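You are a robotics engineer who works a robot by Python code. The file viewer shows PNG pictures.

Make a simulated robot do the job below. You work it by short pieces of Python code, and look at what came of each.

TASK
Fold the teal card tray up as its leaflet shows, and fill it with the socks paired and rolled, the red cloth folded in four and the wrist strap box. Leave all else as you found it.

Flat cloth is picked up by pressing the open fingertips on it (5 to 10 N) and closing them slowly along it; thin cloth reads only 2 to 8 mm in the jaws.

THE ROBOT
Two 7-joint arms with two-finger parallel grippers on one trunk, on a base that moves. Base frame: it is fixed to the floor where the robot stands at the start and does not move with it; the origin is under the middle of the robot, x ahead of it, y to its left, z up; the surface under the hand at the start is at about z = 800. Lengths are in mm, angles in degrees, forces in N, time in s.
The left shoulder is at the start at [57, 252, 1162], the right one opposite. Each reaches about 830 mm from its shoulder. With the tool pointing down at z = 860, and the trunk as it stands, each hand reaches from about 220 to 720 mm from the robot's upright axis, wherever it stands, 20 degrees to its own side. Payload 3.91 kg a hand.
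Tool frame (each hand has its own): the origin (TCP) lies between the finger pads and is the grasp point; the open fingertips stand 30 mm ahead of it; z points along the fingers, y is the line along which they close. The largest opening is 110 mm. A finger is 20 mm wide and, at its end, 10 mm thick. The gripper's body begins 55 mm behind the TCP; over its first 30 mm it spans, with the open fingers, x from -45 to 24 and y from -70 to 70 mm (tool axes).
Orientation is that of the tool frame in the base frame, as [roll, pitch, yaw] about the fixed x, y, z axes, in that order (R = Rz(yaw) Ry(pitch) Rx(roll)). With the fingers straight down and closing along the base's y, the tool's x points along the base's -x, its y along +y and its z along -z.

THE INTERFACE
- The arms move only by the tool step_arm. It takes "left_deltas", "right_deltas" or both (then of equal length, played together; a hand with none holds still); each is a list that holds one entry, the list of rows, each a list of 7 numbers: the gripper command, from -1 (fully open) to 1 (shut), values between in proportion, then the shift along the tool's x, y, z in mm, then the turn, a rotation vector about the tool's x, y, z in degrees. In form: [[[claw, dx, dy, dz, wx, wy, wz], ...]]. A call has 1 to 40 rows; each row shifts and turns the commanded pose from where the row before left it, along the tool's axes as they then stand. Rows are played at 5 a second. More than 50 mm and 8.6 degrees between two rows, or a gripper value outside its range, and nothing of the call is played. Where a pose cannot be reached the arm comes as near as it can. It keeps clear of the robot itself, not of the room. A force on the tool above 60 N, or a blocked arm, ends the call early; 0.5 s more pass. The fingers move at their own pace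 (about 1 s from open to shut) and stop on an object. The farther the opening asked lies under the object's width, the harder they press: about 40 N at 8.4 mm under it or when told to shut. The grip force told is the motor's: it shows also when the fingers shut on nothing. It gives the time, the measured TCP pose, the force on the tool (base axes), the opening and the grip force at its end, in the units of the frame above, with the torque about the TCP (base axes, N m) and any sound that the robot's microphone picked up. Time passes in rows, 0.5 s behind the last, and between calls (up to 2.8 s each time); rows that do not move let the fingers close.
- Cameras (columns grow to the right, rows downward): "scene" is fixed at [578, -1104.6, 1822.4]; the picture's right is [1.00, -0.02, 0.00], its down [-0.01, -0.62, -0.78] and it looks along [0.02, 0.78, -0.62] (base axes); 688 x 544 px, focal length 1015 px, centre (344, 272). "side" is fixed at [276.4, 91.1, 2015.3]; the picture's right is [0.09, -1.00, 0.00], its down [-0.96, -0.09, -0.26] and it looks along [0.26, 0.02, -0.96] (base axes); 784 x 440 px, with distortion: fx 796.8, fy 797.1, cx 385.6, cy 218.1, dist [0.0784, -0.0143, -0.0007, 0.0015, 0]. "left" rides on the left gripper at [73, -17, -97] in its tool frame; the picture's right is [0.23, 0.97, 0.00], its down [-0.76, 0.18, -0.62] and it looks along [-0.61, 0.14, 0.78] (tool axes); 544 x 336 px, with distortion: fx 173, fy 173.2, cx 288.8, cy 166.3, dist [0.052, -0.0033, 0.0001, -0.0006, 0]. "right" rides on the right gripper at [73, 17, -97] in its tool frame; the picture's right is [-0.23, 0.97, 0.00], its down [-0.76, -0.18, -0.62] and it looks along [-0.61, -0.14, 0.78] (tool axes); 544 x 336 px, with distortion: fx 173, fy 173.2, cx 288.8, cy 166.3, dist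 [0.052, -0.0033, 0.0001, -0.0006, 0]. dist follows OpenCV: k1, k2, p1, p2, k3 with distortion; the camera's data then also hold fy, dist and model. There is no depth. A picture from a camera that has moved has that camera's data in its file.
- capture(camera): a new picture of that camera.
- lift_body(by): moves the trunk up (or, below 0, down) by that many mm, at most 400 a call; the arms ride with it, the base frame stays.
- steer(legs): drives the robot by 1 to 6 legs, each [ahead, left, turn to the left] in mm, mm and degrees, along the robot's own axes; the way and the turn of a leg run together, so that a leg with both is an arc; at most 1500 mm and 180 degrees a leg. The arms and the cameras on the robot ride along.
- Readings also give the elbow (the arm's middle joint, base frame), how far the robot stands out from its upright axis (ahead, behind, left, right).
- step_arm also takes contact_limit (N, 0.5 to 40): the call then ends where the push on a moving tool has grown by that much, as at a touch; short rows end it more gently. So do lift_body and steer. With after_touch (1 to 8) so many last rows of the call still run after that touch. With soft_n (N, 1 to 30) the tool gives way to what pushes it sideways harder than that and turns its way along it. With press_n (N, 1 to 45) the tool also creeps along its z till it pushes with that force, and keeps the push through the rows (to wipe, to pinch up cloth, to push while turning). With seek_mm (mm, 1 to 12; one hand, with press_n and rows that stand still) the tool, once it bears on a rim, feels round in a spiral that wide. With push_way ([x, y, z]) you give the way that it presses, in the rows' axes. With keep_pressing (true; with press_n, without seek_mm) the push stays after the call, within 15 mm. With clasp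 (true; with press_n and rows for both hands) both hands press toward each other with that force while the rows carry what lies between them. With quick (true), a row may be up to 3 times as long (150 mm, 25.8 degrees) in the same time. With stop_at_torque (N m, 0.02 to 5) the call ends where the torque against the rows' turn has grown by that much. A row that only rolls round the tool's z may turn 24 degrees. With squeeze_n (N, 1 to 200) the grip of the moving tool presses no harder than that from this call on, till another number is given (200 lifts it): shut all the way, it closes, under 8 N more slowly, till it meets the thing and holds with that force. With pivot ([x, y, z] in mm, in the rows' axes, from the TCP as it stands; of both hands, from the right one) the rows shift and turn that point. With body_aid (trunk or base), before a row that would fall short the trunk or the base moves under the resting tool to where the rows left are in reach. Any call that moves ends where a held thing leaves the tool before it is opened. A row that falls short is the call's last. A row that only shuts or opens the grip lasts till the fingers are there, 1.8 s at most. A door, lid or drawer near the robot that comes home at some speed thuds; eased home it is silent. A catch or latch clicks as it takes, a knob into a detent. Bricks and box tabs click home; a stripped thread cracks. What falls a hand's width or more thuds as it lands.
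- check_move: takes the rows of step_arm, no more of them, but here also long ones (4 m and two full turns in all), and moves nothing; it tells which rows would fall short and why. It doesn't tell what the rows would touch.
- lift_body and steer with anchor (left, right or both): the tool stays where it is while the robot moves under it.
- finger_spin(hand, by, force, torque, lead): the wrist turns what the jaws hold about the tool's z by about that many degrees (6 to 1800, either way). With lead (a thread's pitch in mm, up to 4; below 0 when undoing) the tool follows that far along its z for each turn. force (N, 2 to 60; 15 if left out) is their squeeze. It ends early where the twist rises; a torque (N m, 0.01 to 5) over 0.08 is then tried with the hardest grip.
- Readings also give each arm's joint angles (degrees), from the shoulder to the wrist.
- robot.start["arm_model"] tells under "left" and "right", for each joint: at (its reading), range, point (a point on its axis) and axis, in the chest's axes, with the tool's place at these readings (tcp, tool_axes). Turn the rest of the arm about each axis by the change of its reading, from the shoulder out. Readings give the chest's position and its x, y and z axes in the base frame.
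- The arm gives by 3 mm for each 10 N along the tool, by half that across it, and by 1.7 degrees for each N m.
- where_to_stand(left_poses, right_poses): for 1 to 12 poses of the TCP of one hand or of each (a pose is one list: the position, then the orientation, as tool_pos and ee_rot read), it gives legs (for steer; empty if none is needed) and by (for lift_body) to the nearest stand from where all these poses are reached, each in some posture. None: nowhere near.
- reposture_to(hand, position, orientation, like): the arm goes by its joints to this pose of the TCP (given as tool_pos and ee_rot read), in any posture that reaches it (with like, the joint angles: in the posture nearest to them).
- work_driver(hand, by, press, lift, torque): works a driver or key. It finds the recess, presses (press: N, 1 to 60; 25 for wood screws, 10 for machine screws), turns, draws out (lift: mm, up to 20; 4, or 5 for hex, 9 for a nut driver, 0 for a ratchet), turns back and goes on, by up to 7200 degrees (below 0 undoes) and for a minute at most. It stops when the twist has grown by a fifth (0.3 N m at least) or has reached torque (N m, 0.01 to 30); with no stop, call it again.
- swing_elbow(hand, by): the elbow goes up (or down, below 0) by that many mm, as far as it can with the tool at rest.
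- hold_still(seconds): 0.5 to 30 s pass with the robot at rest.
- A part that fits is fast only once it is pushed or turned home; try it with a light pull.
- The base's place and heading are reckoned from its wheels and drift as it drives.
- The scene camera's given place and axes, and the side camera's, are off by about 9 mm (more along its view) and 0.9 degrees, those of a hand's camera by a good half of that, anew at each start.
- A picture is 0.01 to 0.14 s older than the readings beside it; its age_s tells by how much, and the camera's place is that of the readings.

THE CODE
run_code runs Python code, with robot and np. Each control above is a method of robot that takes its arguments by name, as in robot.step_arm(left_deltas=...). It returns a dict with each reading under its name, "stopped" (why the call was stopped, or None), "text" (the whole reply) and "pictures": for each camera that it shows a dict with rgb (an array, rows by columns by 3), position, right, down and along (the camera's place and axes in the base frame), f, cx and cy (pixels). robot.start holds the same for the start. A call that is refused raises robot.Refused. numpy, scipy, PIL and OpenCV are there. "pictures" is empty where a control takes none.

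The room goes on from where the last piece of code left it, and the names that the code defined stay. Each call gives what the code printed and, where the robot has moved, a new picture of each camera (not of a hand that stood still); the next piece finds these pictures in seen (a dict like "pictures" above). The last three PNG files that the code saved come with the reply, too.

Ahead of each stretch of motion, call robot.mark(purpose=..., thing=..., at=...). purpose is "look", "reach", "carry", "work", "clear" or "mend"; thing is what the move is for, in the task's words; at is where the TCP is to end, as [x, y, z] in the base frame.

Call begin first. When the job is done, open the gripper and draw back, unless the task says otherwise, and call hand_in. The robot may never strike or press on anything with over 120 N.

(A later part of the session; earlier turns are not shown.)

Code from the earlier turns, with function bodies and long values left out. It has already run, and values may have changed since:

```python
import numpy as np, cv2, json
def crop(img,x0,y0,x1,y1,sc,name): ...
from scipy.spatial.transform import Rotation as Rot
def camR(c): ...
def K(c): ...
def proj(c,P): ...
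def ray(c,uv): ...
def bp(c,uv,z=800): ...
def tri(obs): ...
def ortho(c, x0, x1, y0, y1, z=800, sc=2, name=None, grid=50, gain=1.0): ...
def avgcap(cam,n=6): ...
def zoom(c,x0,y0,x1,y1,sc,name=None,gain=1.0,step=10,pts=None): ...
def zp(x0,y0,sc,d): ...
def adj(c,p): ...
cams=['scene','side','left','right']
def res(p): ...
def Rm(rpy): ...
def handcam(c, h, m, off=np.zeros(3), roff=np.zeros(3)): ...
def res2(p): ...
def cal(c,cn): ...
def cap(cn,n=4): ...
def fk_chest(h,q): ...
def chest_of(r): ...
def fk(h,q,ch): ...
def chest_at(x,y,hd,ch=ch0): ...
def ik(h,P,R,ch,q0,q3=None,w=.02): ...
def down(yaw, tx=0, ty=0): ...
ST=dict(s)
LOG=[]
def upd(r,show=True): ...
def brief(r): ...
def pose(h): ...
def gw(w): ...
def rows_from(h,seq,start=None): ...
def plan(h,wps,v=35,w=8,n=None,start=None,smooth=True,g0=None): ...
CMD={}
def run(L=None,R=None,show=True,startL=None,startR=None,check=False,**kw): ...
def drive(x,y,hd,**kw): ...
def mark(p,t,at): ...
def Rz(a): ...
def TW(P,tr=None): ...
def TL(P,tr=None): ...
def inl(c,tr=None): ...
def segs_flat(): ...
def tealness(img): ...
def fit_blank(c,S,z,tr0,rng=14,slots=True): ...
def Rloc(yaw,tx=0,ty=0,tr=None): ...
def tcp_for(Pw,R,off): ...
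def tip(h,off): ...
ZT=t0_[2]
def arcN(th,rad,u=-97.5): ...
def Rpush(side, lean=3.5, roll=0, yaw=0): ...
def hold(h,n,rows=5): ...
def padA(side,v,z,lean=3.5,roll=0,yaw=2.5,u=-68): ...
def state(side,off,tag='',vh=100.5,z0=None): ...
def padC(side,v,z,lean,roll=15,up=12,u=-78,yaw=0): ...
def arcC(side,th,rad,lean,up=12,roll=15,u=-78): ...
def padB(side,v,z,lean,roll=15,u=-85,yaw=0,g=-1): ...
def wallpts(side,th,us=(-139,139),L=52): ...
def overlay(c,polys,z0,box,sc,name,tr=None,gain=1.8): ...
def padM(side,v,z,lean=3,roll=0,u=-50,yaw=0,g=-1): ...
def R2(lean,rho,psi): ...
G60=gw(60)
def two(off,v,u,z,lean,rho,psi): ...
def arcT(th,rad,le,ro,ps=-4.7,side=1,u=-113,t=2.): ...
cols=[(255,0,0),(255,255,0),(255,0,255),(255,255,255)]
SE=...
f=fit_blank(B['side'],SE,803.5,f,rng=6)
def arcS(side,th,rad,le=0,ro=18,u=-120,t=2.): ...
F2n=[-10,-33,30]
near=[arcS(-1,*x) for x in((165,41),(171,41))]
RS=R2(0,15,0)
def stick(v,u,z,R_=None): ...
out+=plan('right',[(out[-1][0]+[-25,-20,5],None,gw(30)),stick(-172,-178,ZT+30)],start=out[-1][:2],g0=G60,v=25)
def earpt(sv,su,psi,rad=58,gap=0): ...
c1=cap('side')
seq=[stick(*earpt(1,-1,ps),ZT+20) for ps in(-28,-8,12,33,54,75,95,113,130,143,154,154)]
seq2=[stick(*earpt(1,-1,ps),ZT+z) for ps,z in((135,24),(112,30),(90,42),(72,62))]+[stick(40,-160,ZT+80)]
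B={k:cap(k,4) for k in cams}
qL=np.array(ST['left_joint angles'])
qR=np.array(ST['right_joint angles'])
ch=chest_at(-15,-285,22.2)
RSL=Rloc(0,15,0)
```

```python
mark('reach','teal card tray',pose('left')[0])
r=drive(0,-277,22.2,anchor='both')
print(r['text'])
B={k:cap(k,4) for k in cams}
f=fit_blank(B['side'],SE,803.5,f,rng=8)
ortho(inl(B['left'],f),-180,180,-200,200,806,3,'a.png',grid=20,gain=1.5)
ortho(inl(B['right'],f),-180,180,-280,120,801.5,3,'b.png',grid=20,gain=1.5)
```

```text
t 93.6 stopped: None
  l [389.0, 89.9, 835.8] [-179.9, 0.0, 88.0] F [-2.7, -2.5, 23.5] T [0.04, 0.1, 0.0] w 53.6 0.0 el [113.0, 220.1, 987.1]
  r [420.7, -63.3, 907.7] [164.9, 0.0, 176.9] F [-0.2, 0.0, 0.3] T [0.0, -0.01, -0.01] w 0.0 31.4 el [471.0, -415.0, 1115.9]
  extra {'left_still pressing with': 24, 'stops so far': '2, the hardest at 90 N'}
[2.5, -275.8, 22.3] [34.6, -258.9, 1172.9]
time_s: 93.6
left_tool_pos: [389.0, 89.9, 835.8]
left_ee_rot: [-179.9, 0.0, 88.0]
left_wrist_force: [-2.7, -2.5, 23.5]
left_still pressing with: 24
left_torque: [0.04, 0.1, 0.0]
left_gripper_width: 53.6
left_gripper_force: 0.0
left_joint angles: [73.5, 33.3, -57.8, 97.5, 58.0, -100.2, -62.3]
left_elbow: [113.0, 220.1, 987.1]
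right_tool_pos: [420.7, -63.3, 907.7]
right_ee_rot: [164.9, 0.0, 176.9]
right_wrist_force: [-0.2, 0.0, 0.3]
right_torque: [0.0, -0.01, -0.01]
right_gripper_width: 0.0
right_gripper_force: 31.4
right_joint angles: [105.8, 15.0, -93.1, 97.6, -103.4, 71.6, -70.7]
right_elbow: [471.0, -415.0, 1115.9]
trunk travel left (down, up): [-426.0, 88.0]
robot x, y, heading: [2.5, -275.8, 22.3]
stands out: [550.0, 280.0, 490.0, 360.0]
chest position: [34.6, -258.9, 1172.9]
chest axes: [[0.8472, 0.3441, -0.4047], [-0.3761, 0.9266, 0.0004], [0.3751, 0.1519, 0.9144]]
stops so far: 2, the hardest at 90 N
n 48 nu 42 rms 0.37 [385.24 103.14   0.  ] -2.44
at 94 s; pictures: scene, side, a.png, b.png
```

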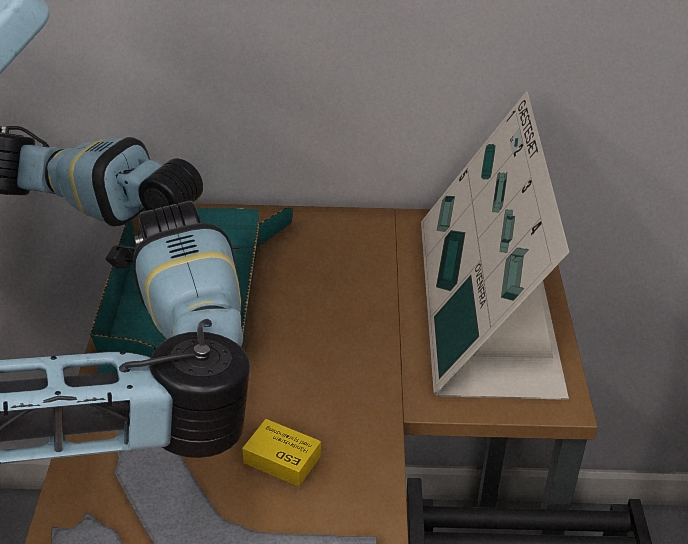

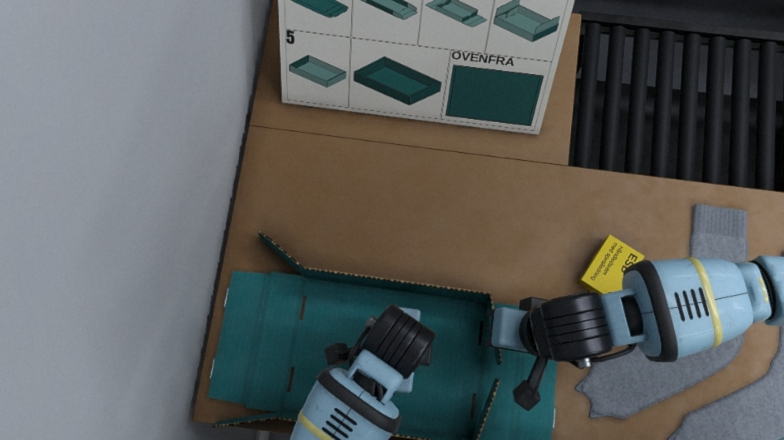

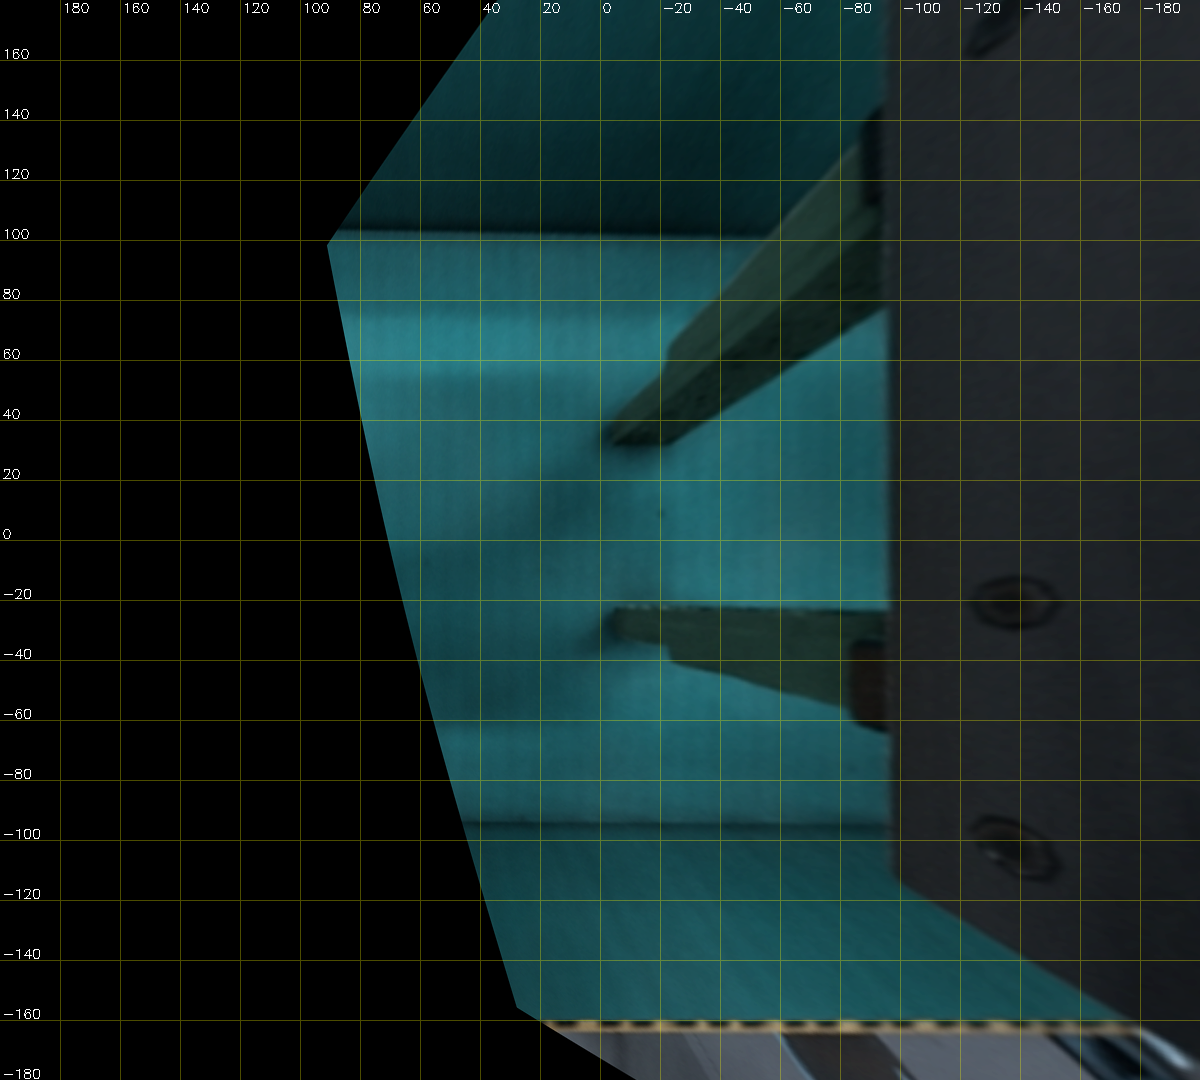

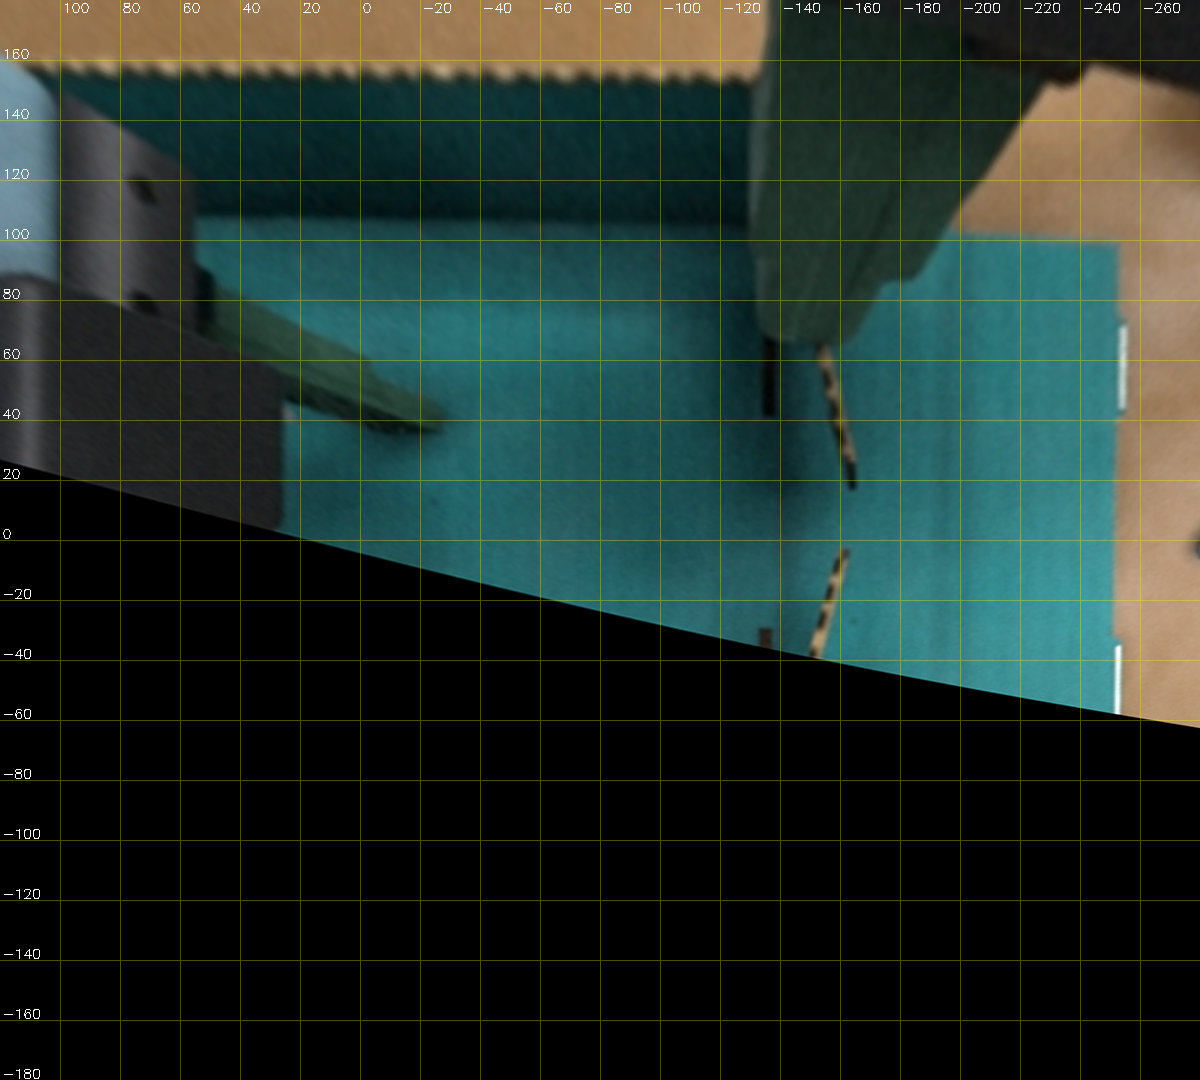

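```python
ZL=803.5
TRR=dict(c=f['c']+[5.5,0,0],a=f['a']); TRL=dict(c=f['c']+[3.5,2.5,0],a=f['a']); TR=TRR
def stickL(v,u,z,lean=8,back=0):
    R_=Rloc(0,lean,-back,TRL); return (tcp_for(TW([v,u,z],TRL),R_,[0,0,30]),R_,1.)
pl,Rl=pose('left')
mark('reach','teal card tray',stickL(-150,190,ZL+22)[0])
r=run(plan('left',[(pl+[0,0,18],Rl,None),(pl+[0,18,48],Rz(10)@Rl,gw(40))],v=26),show=False)
L=plan('left',[(TW([-30,70,ZL+108],TRL),Rloc(-45,4,0,TRL),1),stickL(-110,165,ZL+72),stickL(-152,183,ZL+60),stickL(*earpt(-1,1,-27,gap=10),ZL+24)],v=30)
Rr=plan('right',[stick(15,-125,ZT+76),stick(0,-88,ZT+62),stick(0,-85,ZT+7)],n=len(L))
print(len(L),run(L,Rr,check=True))
r=run(L,Rr)
mark('work','teal card tray',pose('right')[0])
r=hold('right',10,4)
zoom(cap('left'),100,0,544,220,3,'b.png',1.8)
```

```text
13 every row is in reach
t 98.5 stopped: None
  l [246.8, 286.4, 856.2] [172.0, -0.2, 177.5] F [0.1, 0.1, -0.3] T [0.0, 0.01, 0.0] w 0.0 31.6 el [-59.1, 300.1, 1062.0]
  r [385.3, 9.6, 834.7] [165.0, 0.0, 177.4] F [0.0, 0.0, 0.6] T [-0.02, 0.01, -0.01] w 0.0 31.4 el [435.0, -338.3, 1075.1]
  extra {"left joints allow a turn about the tool's z of": [180.0, -180.0], "right joints allow a turn about the tool's z of": [270.0, -100.0], 'stops so far': '2, the hardest at 90 N'}
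t 99.5 stopped: None
  l [246.5, 286.1, 856.2] [172.0, -0.2, 177.5] F [-0.1, 0.0, -0.5] T [0.01, -0.02, 0.0] w 0.0 31.5 el [-59.1, 300.1, 1062.0]
  r [385.5, 9.4, 831.1] [164.9, 0.1, 177.4] F [-0.2, -1.5, 10.1] T [-0.06, -0.05, -0.02] w 0.0 30.8 el [434.0, -338.2, 1073.1]
  extra {'left_mean force': [-0.01, 0.05, -0.37], 'right_mean force': [-0.46, -1.2, 6.34], 'right_still pressing with': 10, "right joints allow a turn about the tool's z of": [270.0, -100.0], 'stops so far': '2, the hardest at 90 N'}
at 100 s; pictures: scene, right, left, side, b.png
```

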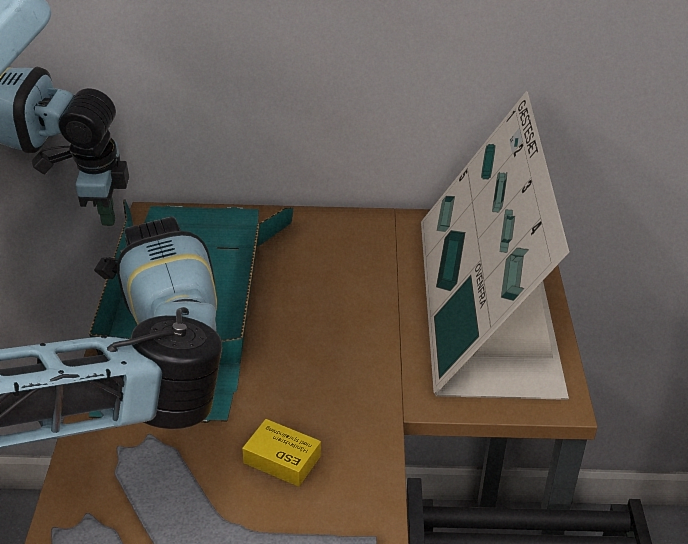

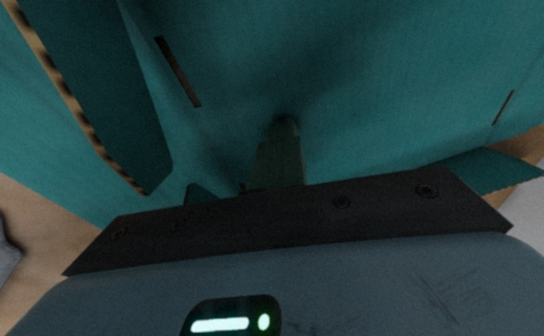

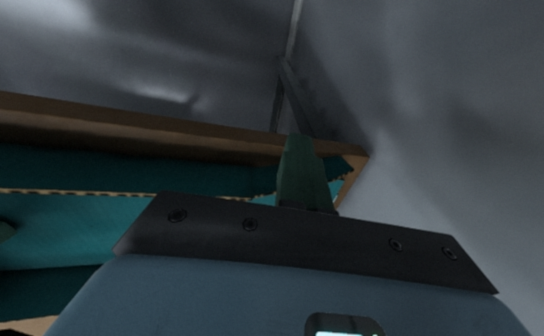

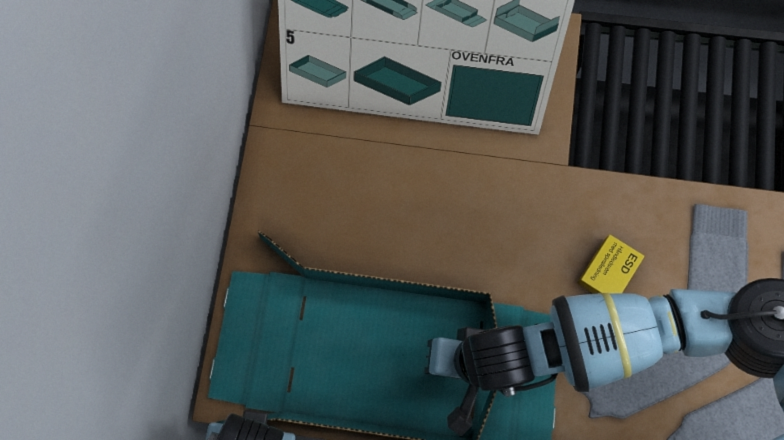

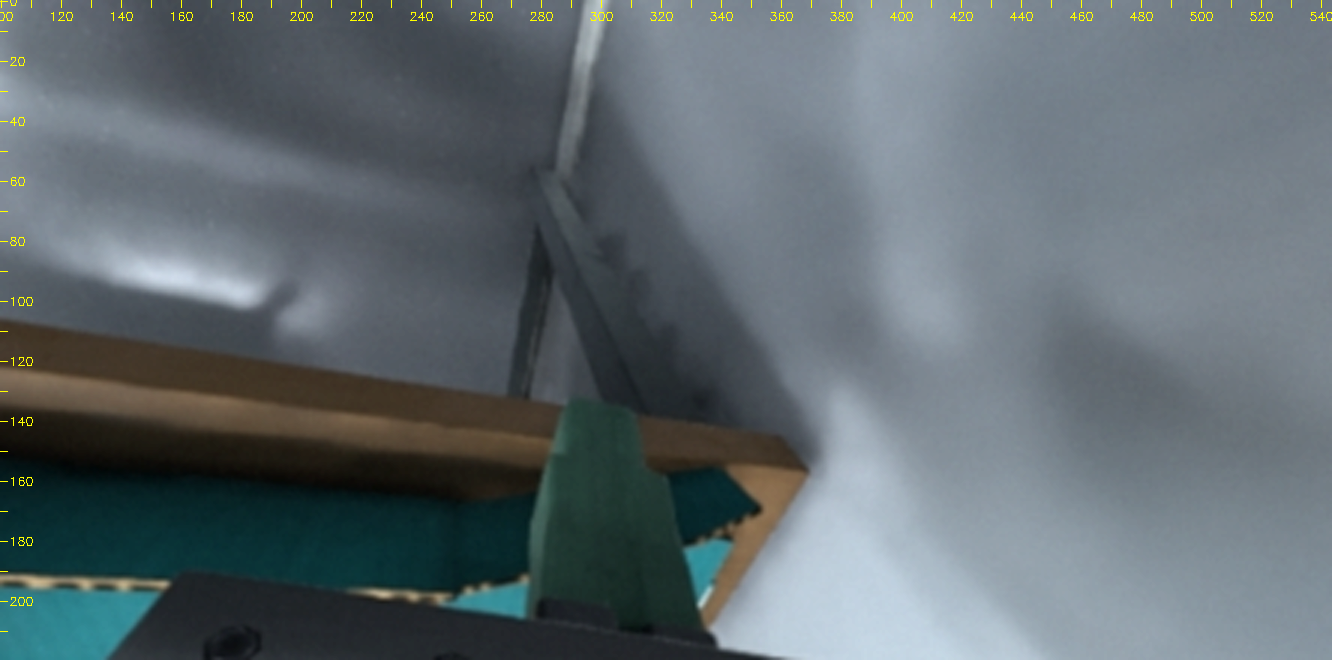

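```python
seq=[stickL(*earpt(-1,1,ps),ZL+20) for ps in(-12,10,32,54,75,95,113,130,143,153,153)]
seq2=[stickL(*earpt(-1,1,ps),ZL+z) for ps,z in((135,24),(112,30),(90,42),(72,62))]
seq2+=plan('left',[stickL(30,178,ZL+72,8,4),stickL(140,170,ZL+66,8,8),stickL(*earpt(1,1,-42,gap=8),ZL+45,8,8),stickL(*earpt(1,1,-42,gap=7),ZL+22,8,8)],start=seq2[-1][:2],g0=1,v=32)
seq3=[stickL(*earpt(1,1,ps),ZL+20,8,b) for ps,b in zip((-30,-10,11,33,54,75,95,113,130,143,154,154),(8,8,7,6,4,2,0,0,0,0,0,0))]
seq4=[stickL(*earpt(1,1,ps),ZL+z) for ps,z in((135,24),(112,30),(90,42),(72,62))]+[stickL(35,150,ZL+76)]
print(run(seq+seq2,startL=CMD['left'],check=True))
print(run(seq[::3]+seq2[::2]+seq3+seq4,startL=CMD['left'],check=True))
mark('work','teal card tray',seq[-1][0])
r=run(seq+seq2,startL=CMD['left'])
zoom(cap('left'),100,0,544,220,3,'b.png',1.8)
```

```text
every row is in reach
every row is in reach
t 105.2 stopped: None
  l [547.8, 261.4, 853.0] [171.8, 7.7, 177.2] F [-0.2, 0.3, -0.1] T [-0.04, -0.02, -0.02] w 0.0 31.1 el [224.2, 158.0, 1065.9]
  r [385.5, 9.6, 831.0] [164.9, 0.1, 177.4] F [-0.5, -1.4, 10.4] T [-0.07, -0.01, -0.01] w 0.0 30.9 el [434.1, -337.9, 1074.0]
  extra {'right_still pressing with': 10, "left joints allow a turn about the tool's z of": [160.0, -190.0], 'stops so far': '2, the hardest at 90 N'}
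at 105 s; pictures: scene, left, side, b.png
```

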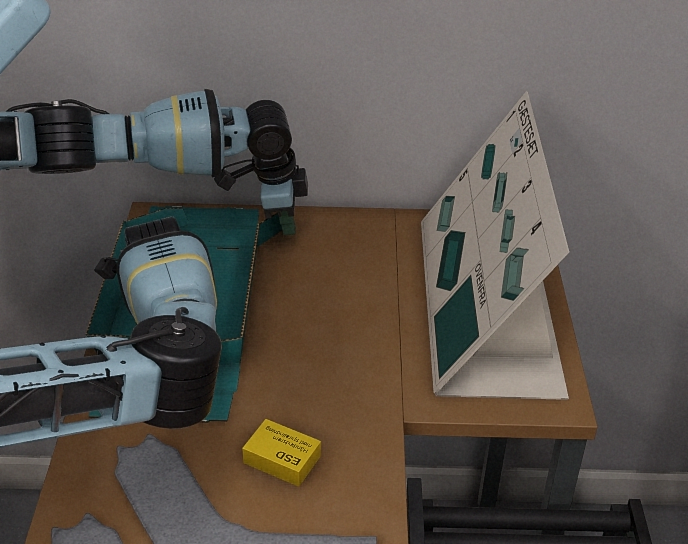

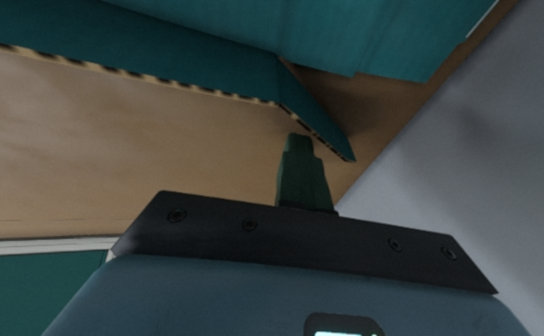

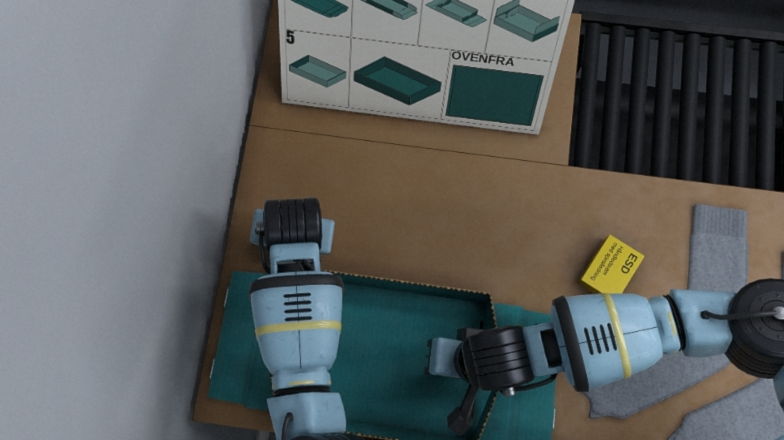

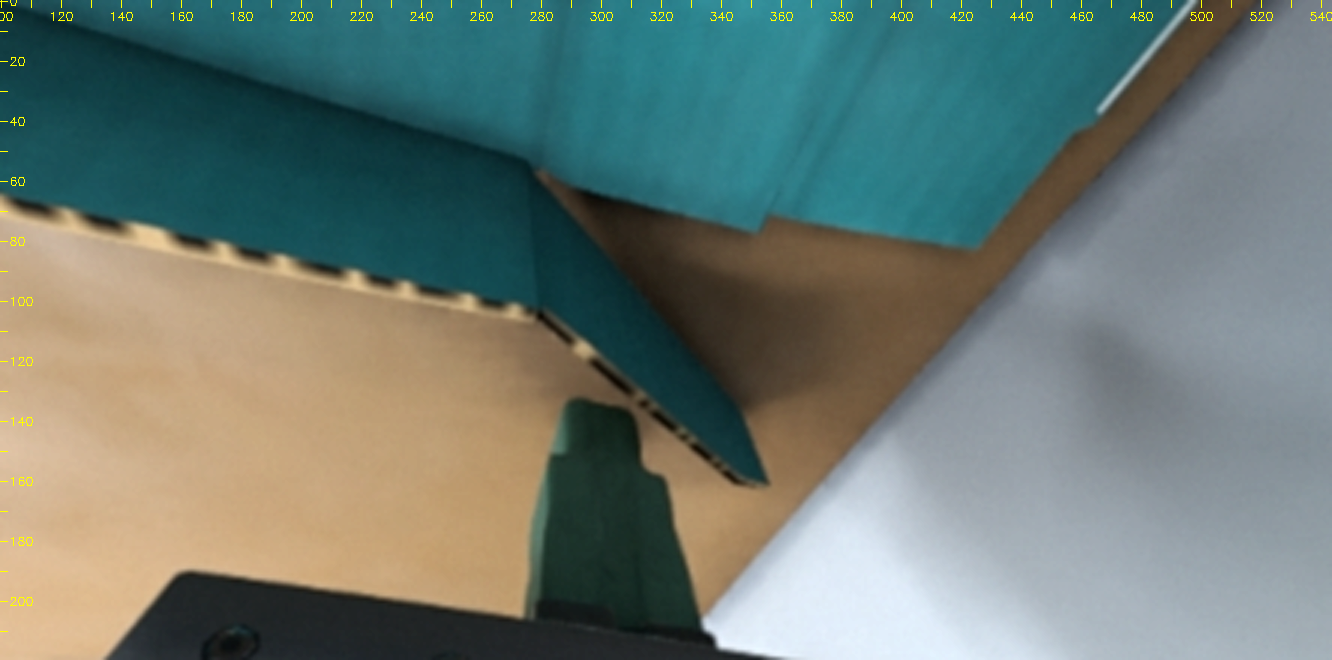

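```python
mark('work','teal card tray',seq3[-1][0])
r=run(seq3+seq4,startL=CMD['left'])
B={k:cap(k,4) for k in cams}
zoom(B['left'],100,0,544,220,3,'b.png',1.8)
zoom(B['scene'],70,180,330,440,4,'a.png',1.8)
zoom(B['side'],190,240,620,440,3.2,'c.png',1.8)
```

```text
t 109.2 stopped: None
  l [430.2, 249.9, 907.4] [171.9, 0.1, 177.9] F [-0.1, 0.5, -0.6] T [-0.05, -0.01, -0.01] w 0.0 31.0 el [124.9, 246.1, 1045.1]
  r [385.5, 9.7, 831.0] [164.9, 0.1, 177.4] F [-0.3, -1.6, 10.3] T [-0.07, -0.03, -0.01] w 0.0 30.7 el [434.0, -338.0, 1073.0]
  extra {'right_still pressing with': 10, "left joints allow a turn about the tool's z of": [180.0, -180.0], 'stops so far': '2, the hardest at 90 N'}
at 109 s; pictures: scene, left, side, b.png, a.png, c.png
```

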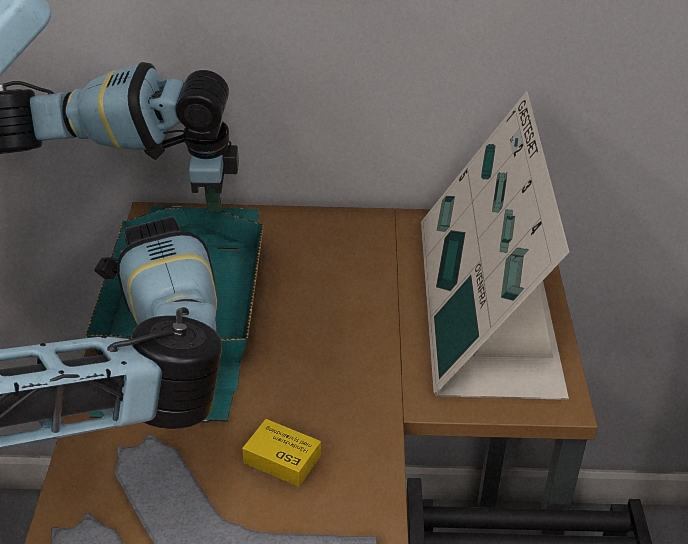

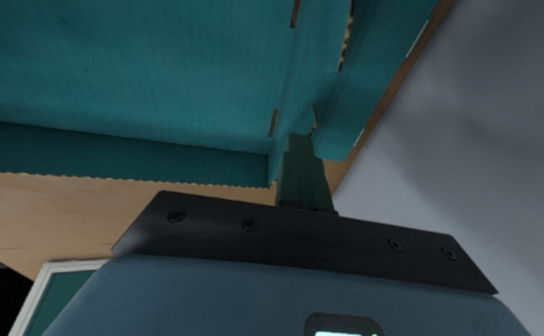

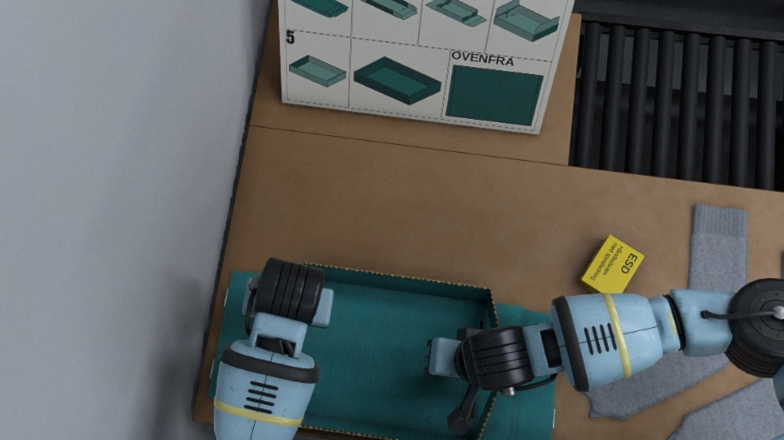

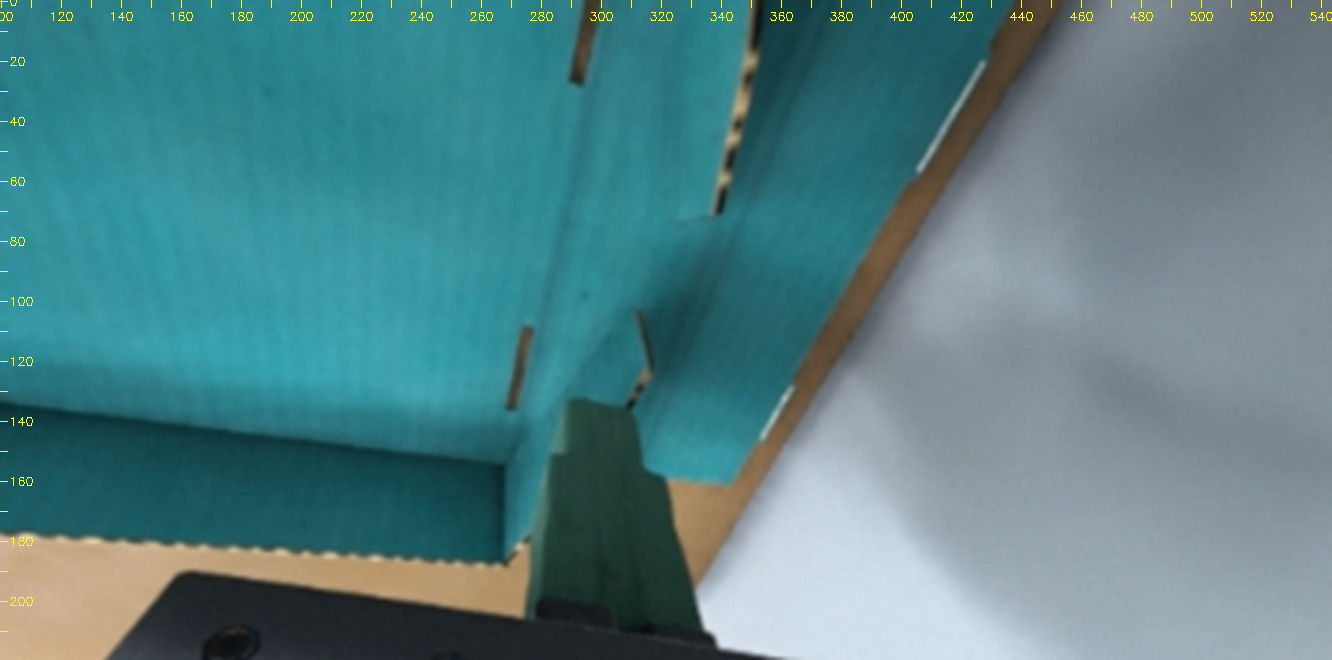

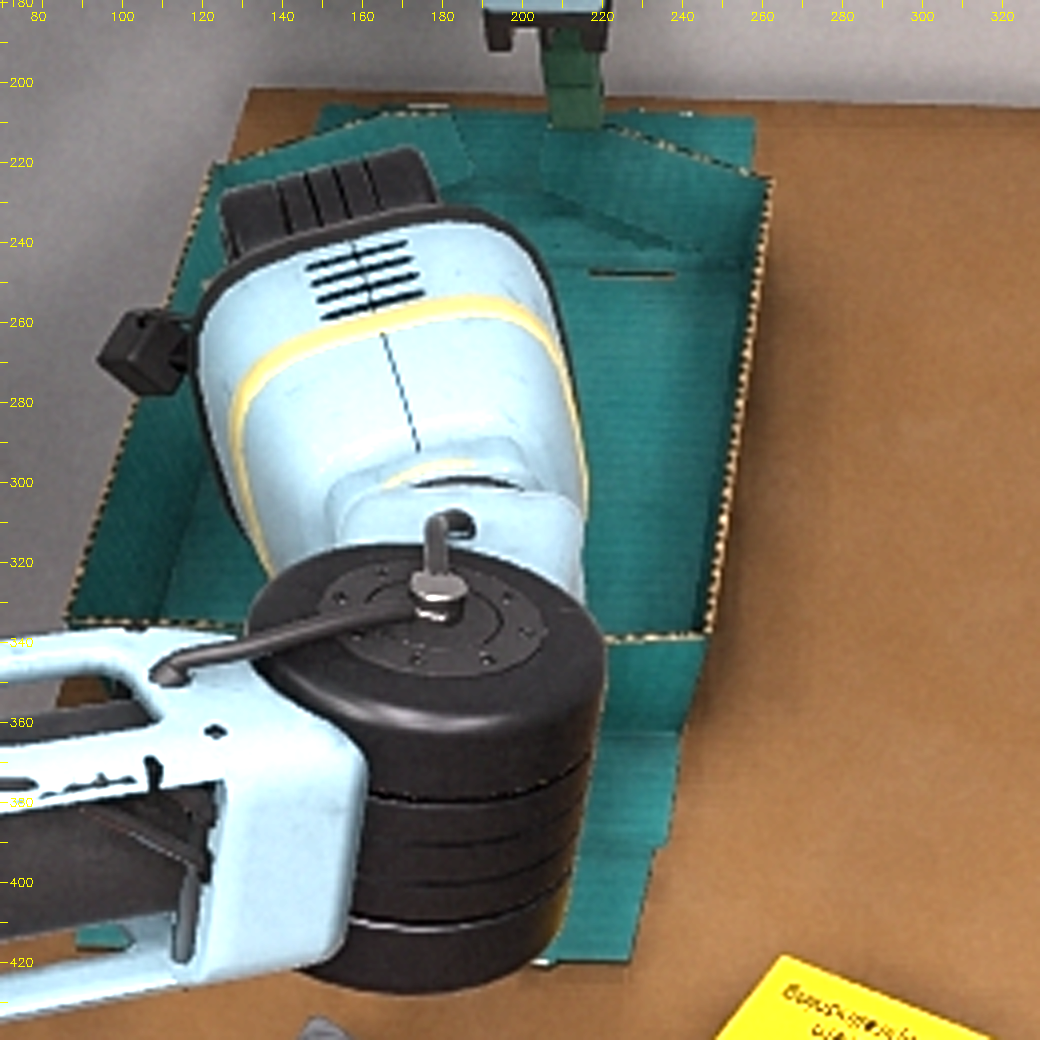

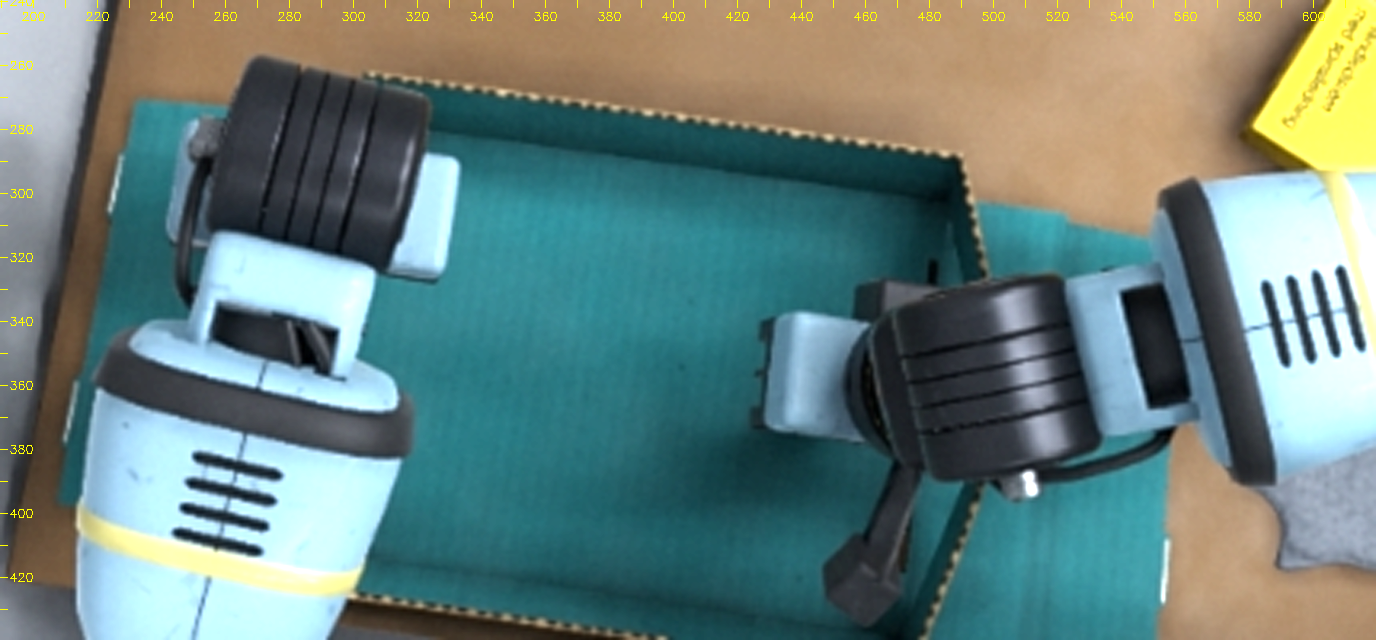

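```python
f=fit_blank(B['side'],SE,803.5,f,rng=8)
TRR=dict(c=f['c']+[5.5,0,0],a=f['a']); TRL=dict(c=f['c']+[3.5,2.5,0],a=f['a']); TR=TRR
def endp(h,su,fin,v,u,z,rho,w,lean=0,psi=0,up=0):
    # fin: 'out' or 'in' finger; its pad's tip edge goes to (v,u,z); rho>0 leans the hand outward along the tray
    tr=TRR if h=='right' else TRL
    R_=Rz(tr['a'])@Rot.from_rotvec(np.radians([0,lean,0])).as_matrix()@Rz(psi)@Rot.from_rotvec(np.radians([-su*rho,0,0])).as_matrix()@down(0)
    y=(su if fin=='out' else -su)*w/2
    return (tcp_for(TW([v,u,z],tr),R_,[0,y,30-up]),R_,gw(w))
pr,Rr_=pose('right')
mark('reach','teal card tray',endp('right',-1,'out',15,-258,ZT+4,5,64)[0])
r=run(R=plan('right',[(pr+[0,0,30],Rr_,None),(pr+[0,-8,60],Rr_,None)],v=32),show=False)
Rr=plan('right',[stick(5,-125,ZT+78),endp('right',-1,'out',15,-215,ZT+72,10,40),endp('right',-1,'out',15,-260,ZT+50,7,60),endp('right',-1,'out',15,-259,ZT+4,5,64)],v=28)
RHL=Rloc(0,0,0,TRL)
L=plan('left',[(tcp_for(TW([15,75,ZL+72],TRL),RHL,[0,0,30]),RHL,gw(30)),(tcp_for(TW([5,25,ZL+40],TRL),RHL,[0,0,30]),RHL,gw(60)),(tcp_for(TW([5,22,ZL+5],TRL),RHL,[0,0,30]),RHL,gw(60))],n=len(Rr))
print(len(L),run(L,Rr,check=True))
r=run(L,Rr)
CMD['right']=pose('right')
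mark('work','teal card tray',pose('left')[0])
r=hold('left',22,5)
c=cap('right'); ortho(inl(c),-100,100,-330,-120,ZT+3,5,'a.png',grid=10,gain=1.5)
```

```text
n 31 nu 26 rms 0.45 [385.6  103.67   0.  ] -2.48
7 every row is in reach
t 112.7 stopped: None
  l [392.9, 127.2, 839.7] [-179.8, -0.2, 177.3] F [0.0, 0.3, -0.2] T [-0.04, 0.01, 0.0] w 60.0 0.0 el [105.0, 232.1, 996.9]
  r [396.3, -126.5, 835.0] [175.2, -0.1, 177.5] F [-0.5, 0.1, 0.2] T [-0.01, -0.08, -0.01] w 64.9 0.1 el [469.0, -436.0, 1087.0]
  extra {"left joints allow a turn about the tool's z of": [200.0, -160.0], "right joints allow a turn about the tool's z of": [270.0, -100.0], 'stops so far': '2, the hardest at 90 N'}
t 113.9 stopped: None
  l [393.0, 126.9, 836.0] [179.7, 0.0, 177.3] F [-4.6, 0.0, 23.1] T [0.24, 0.17, 0.03] w 59.8 0.1 el [104.8, 231.0, 996.0]
  r [394.9, -127.2, 835.0] [175.1, -0.1, 177.5] F [-0.5, -0.1, 0.2] T [0.01, -0.08, -0.01] w 64.9 0.1 el [469.0, -436.0, 1087.0]
  extra {'left_mean force': [-2.9, 0.15, 15.07], 'left_still pressing with': 22, 'right_mean force': [-0.43, -0.06, 0.19], "left joints allow a turn about the tool's z of": [200.0, -170.0], 'stops so far': '2, the hardest at 90 N'}
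at 114 s; pictures: scene, right, left, side, a.png
```

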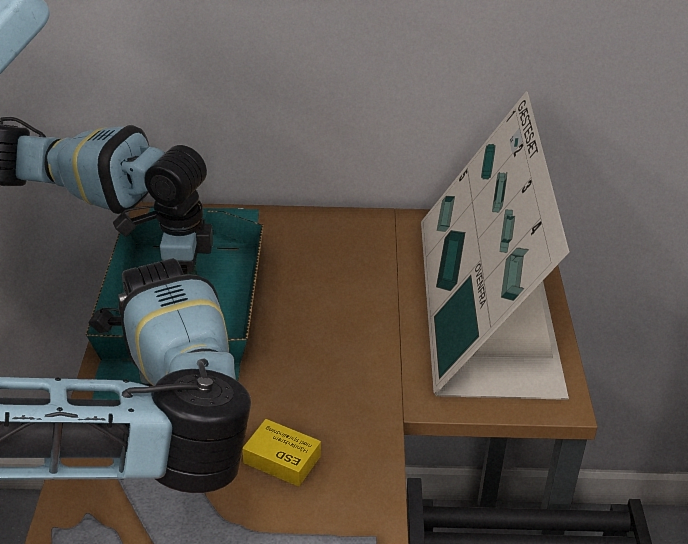

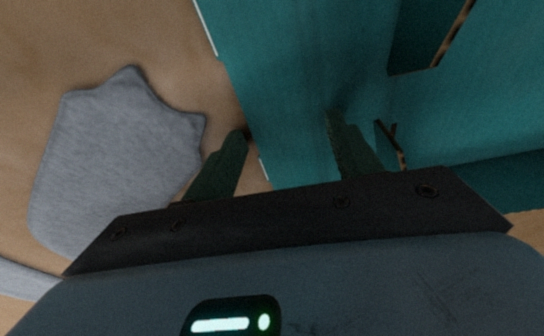

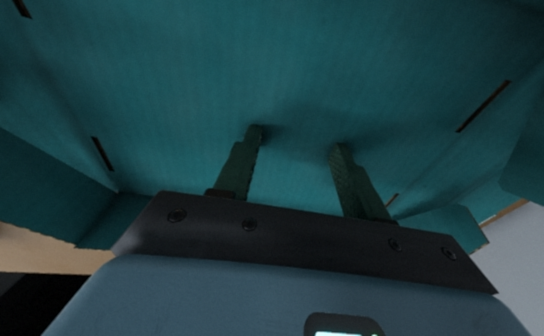

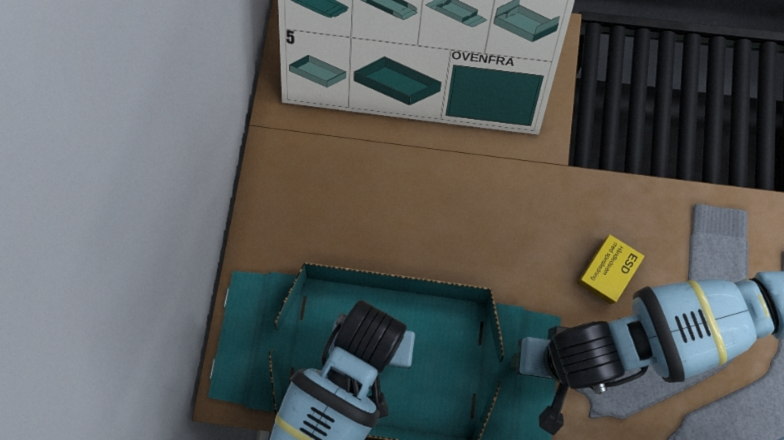

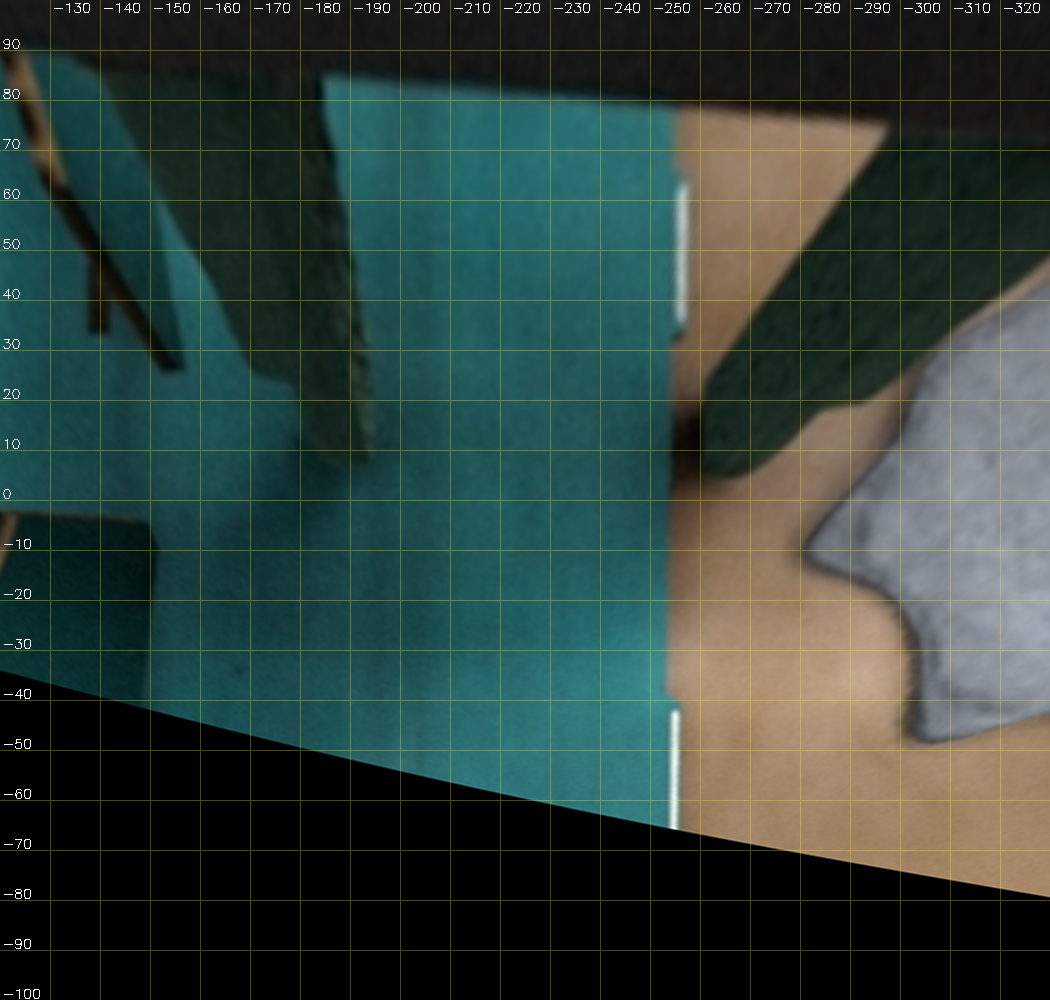

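```python
TRR=dict(c=TW([-3,-2.5,0]),a=TRR['a']-.7); TR=TRR
def stE(h,su,fin,tag,z0=None):
    tr=TRR if h=='right' else TRL; z0=(ZT if h=='right' else ZL) if z0 is None else z0
    w=ST[h+'_gripper_width']; p_,R_=pose(h); t=TL(p_+R_@np.array([0,(su if fin=='out' else -su)*w/2,30]),tr)
    Fw=np.array(ST[h+'_wrist_force'])@Rz(tr['a']); d=su*t[1]-142.5; hz=t[2]-z0
    th=np.arctan2(hz,d); fh=su*Fw[1]; fz=-Fw[2]
    N=fh*np.cos(th)-fz*np.sin(th); Ft=fh*np.sin(th)+fz*np.cos(th)
    o='left' if h=='right' else 'right'
    print(f'{tag}: v {t[0]:.1f} out {d:.1f} z {hz:.1f} th {np.degrees(th):.1f} r {np.hypot(d,hz):.1f} | push-in {fh:.1f} lift {fz:.1f} fv {Fw[0]:.1f} N {N:.1f} Ft {Ft:.1f} w {w} g {ST[h+"_gripper_force"]}',ST['stopped'],'other',ST[o+'_wrist_force'],[l for l in LOG[-1].split('\n') if 'sound' in l or 'click' in l or 'heard' in l])
    return N,Ft,d,hz
def flap(h,su,th,rad,rho,w=64,v=15,fin='out',dz=0,**k):
    a=np.radians(th); return endp(h,su,fin,v,su*(142.5+rad*np.cos(a)),(ZT if h=='right' else ZL)+rad*np.sin(a)+dz,rho,w,**k)
seq=[flap('right',-1,0,rd,5,dz=dz) for rd,dz in((114,-1),(112,-3.5),(108.5,-3.5),(105,-3.5))]
mark('work','teal card tray',seq[-1][0])
r=run(R=seq,startR=CMD['right'],show=False); N,Ft,d,hz=stE('right',-1,'out','push')
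if 5<N<10 and not r['stopped']:
    seq=[flap('right',-1,t,104.7,ro) for t,ro in((0,5),(2,5),(4.5,5.5),(7,6))]
    r=run(R=seq,startR=CMD['right'],show=False); N,Ft,d,hz=stE('right',-1,'out','7')
zoom(cap('right'),180,40,400,190,5,'a.png',2)
```

```text
push: v 14.2 out 109.6 z 0.4 th 0.2 r 109.6 | push-in 7.6 lift -8.3 fv 0.9 N 7.6 Ft -8.3 w 65.8 g 3.6 None other [-3.9, 1.5, 21.4] []
7: v 14.2 out 108.5 z 12.7 th 6.7 r 109.2 | push-in 6.8 lift -0.0 fv 0.4 N 6.7 Ft 0.8 w 65.8 g 3.4 None other [-4.8, 1.6, 20.9] []
at 116 s; pictures: scene, right, side, a.png
```

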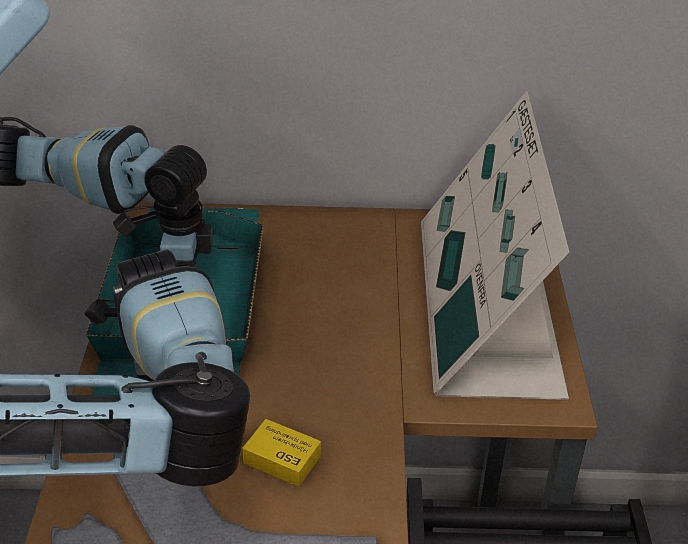

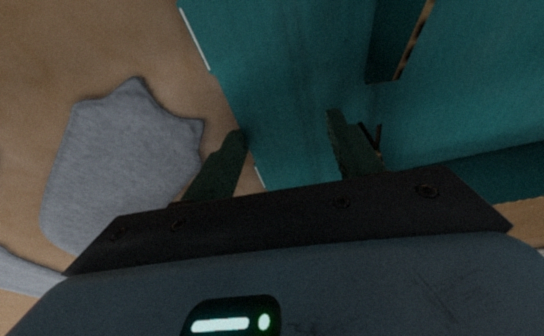

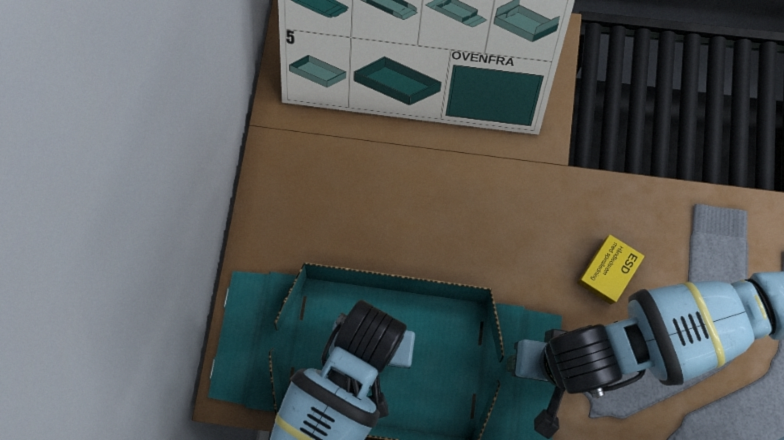

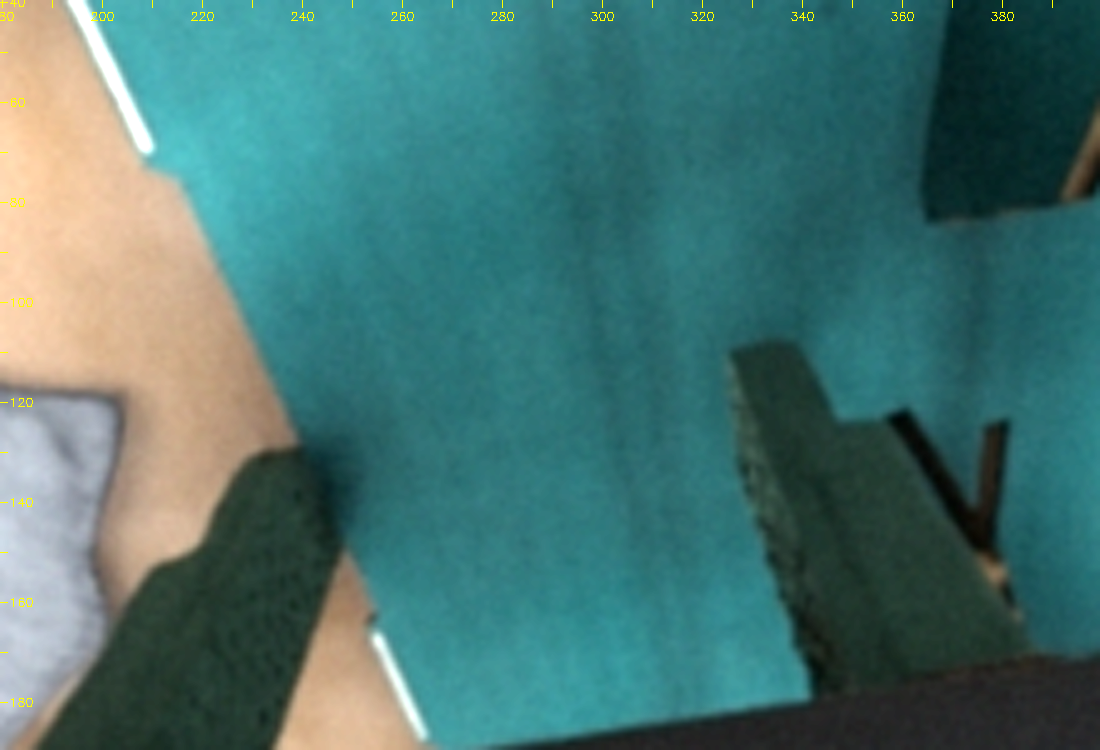

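```python
seq=[flap('right',-1,t,rd,ro) for t,rd,ro in((11,104.2,7),(15,103.7,8),(20,103.3,9.5),(25,103,11))]
mark('work','teal card tray',seq[-1][0])
r=run(R=seq,startR=CMD['right'],show=False); N,Ft,d,hz=stE('right',-1,'out','25')
if N>4 and not r['stopped']:
    seq=[flap('right',-1,t,rd,ro) for t,rd,ro in((31,103,12),(38,103,12),(45,103,12),(52,103,11))]
    mark('work','teal card tray',seq[-1][0])
    r=run(R=seq,startR=CMD['right'],show=False); N,Ft,d,hz=stE('right',-1,'out','52')
zoom(cap('right'),150,0,450,220,4,'a.png',2)
zoom(cap('left'),0,0,300,300,3,'b.png',2.5)
```

```text
25: v 14.7 out 93.7 z 43.9 th 25.1 r 103.5 | push-in 0.1 lift 0.2 fv -0.4 N 0.0 Ft 0.2 w 64.9 g 0.1 None other [-4.6, 0.1, 21.5] []
at 118 s; pictures: scene, right, side, a.png, b.png
```

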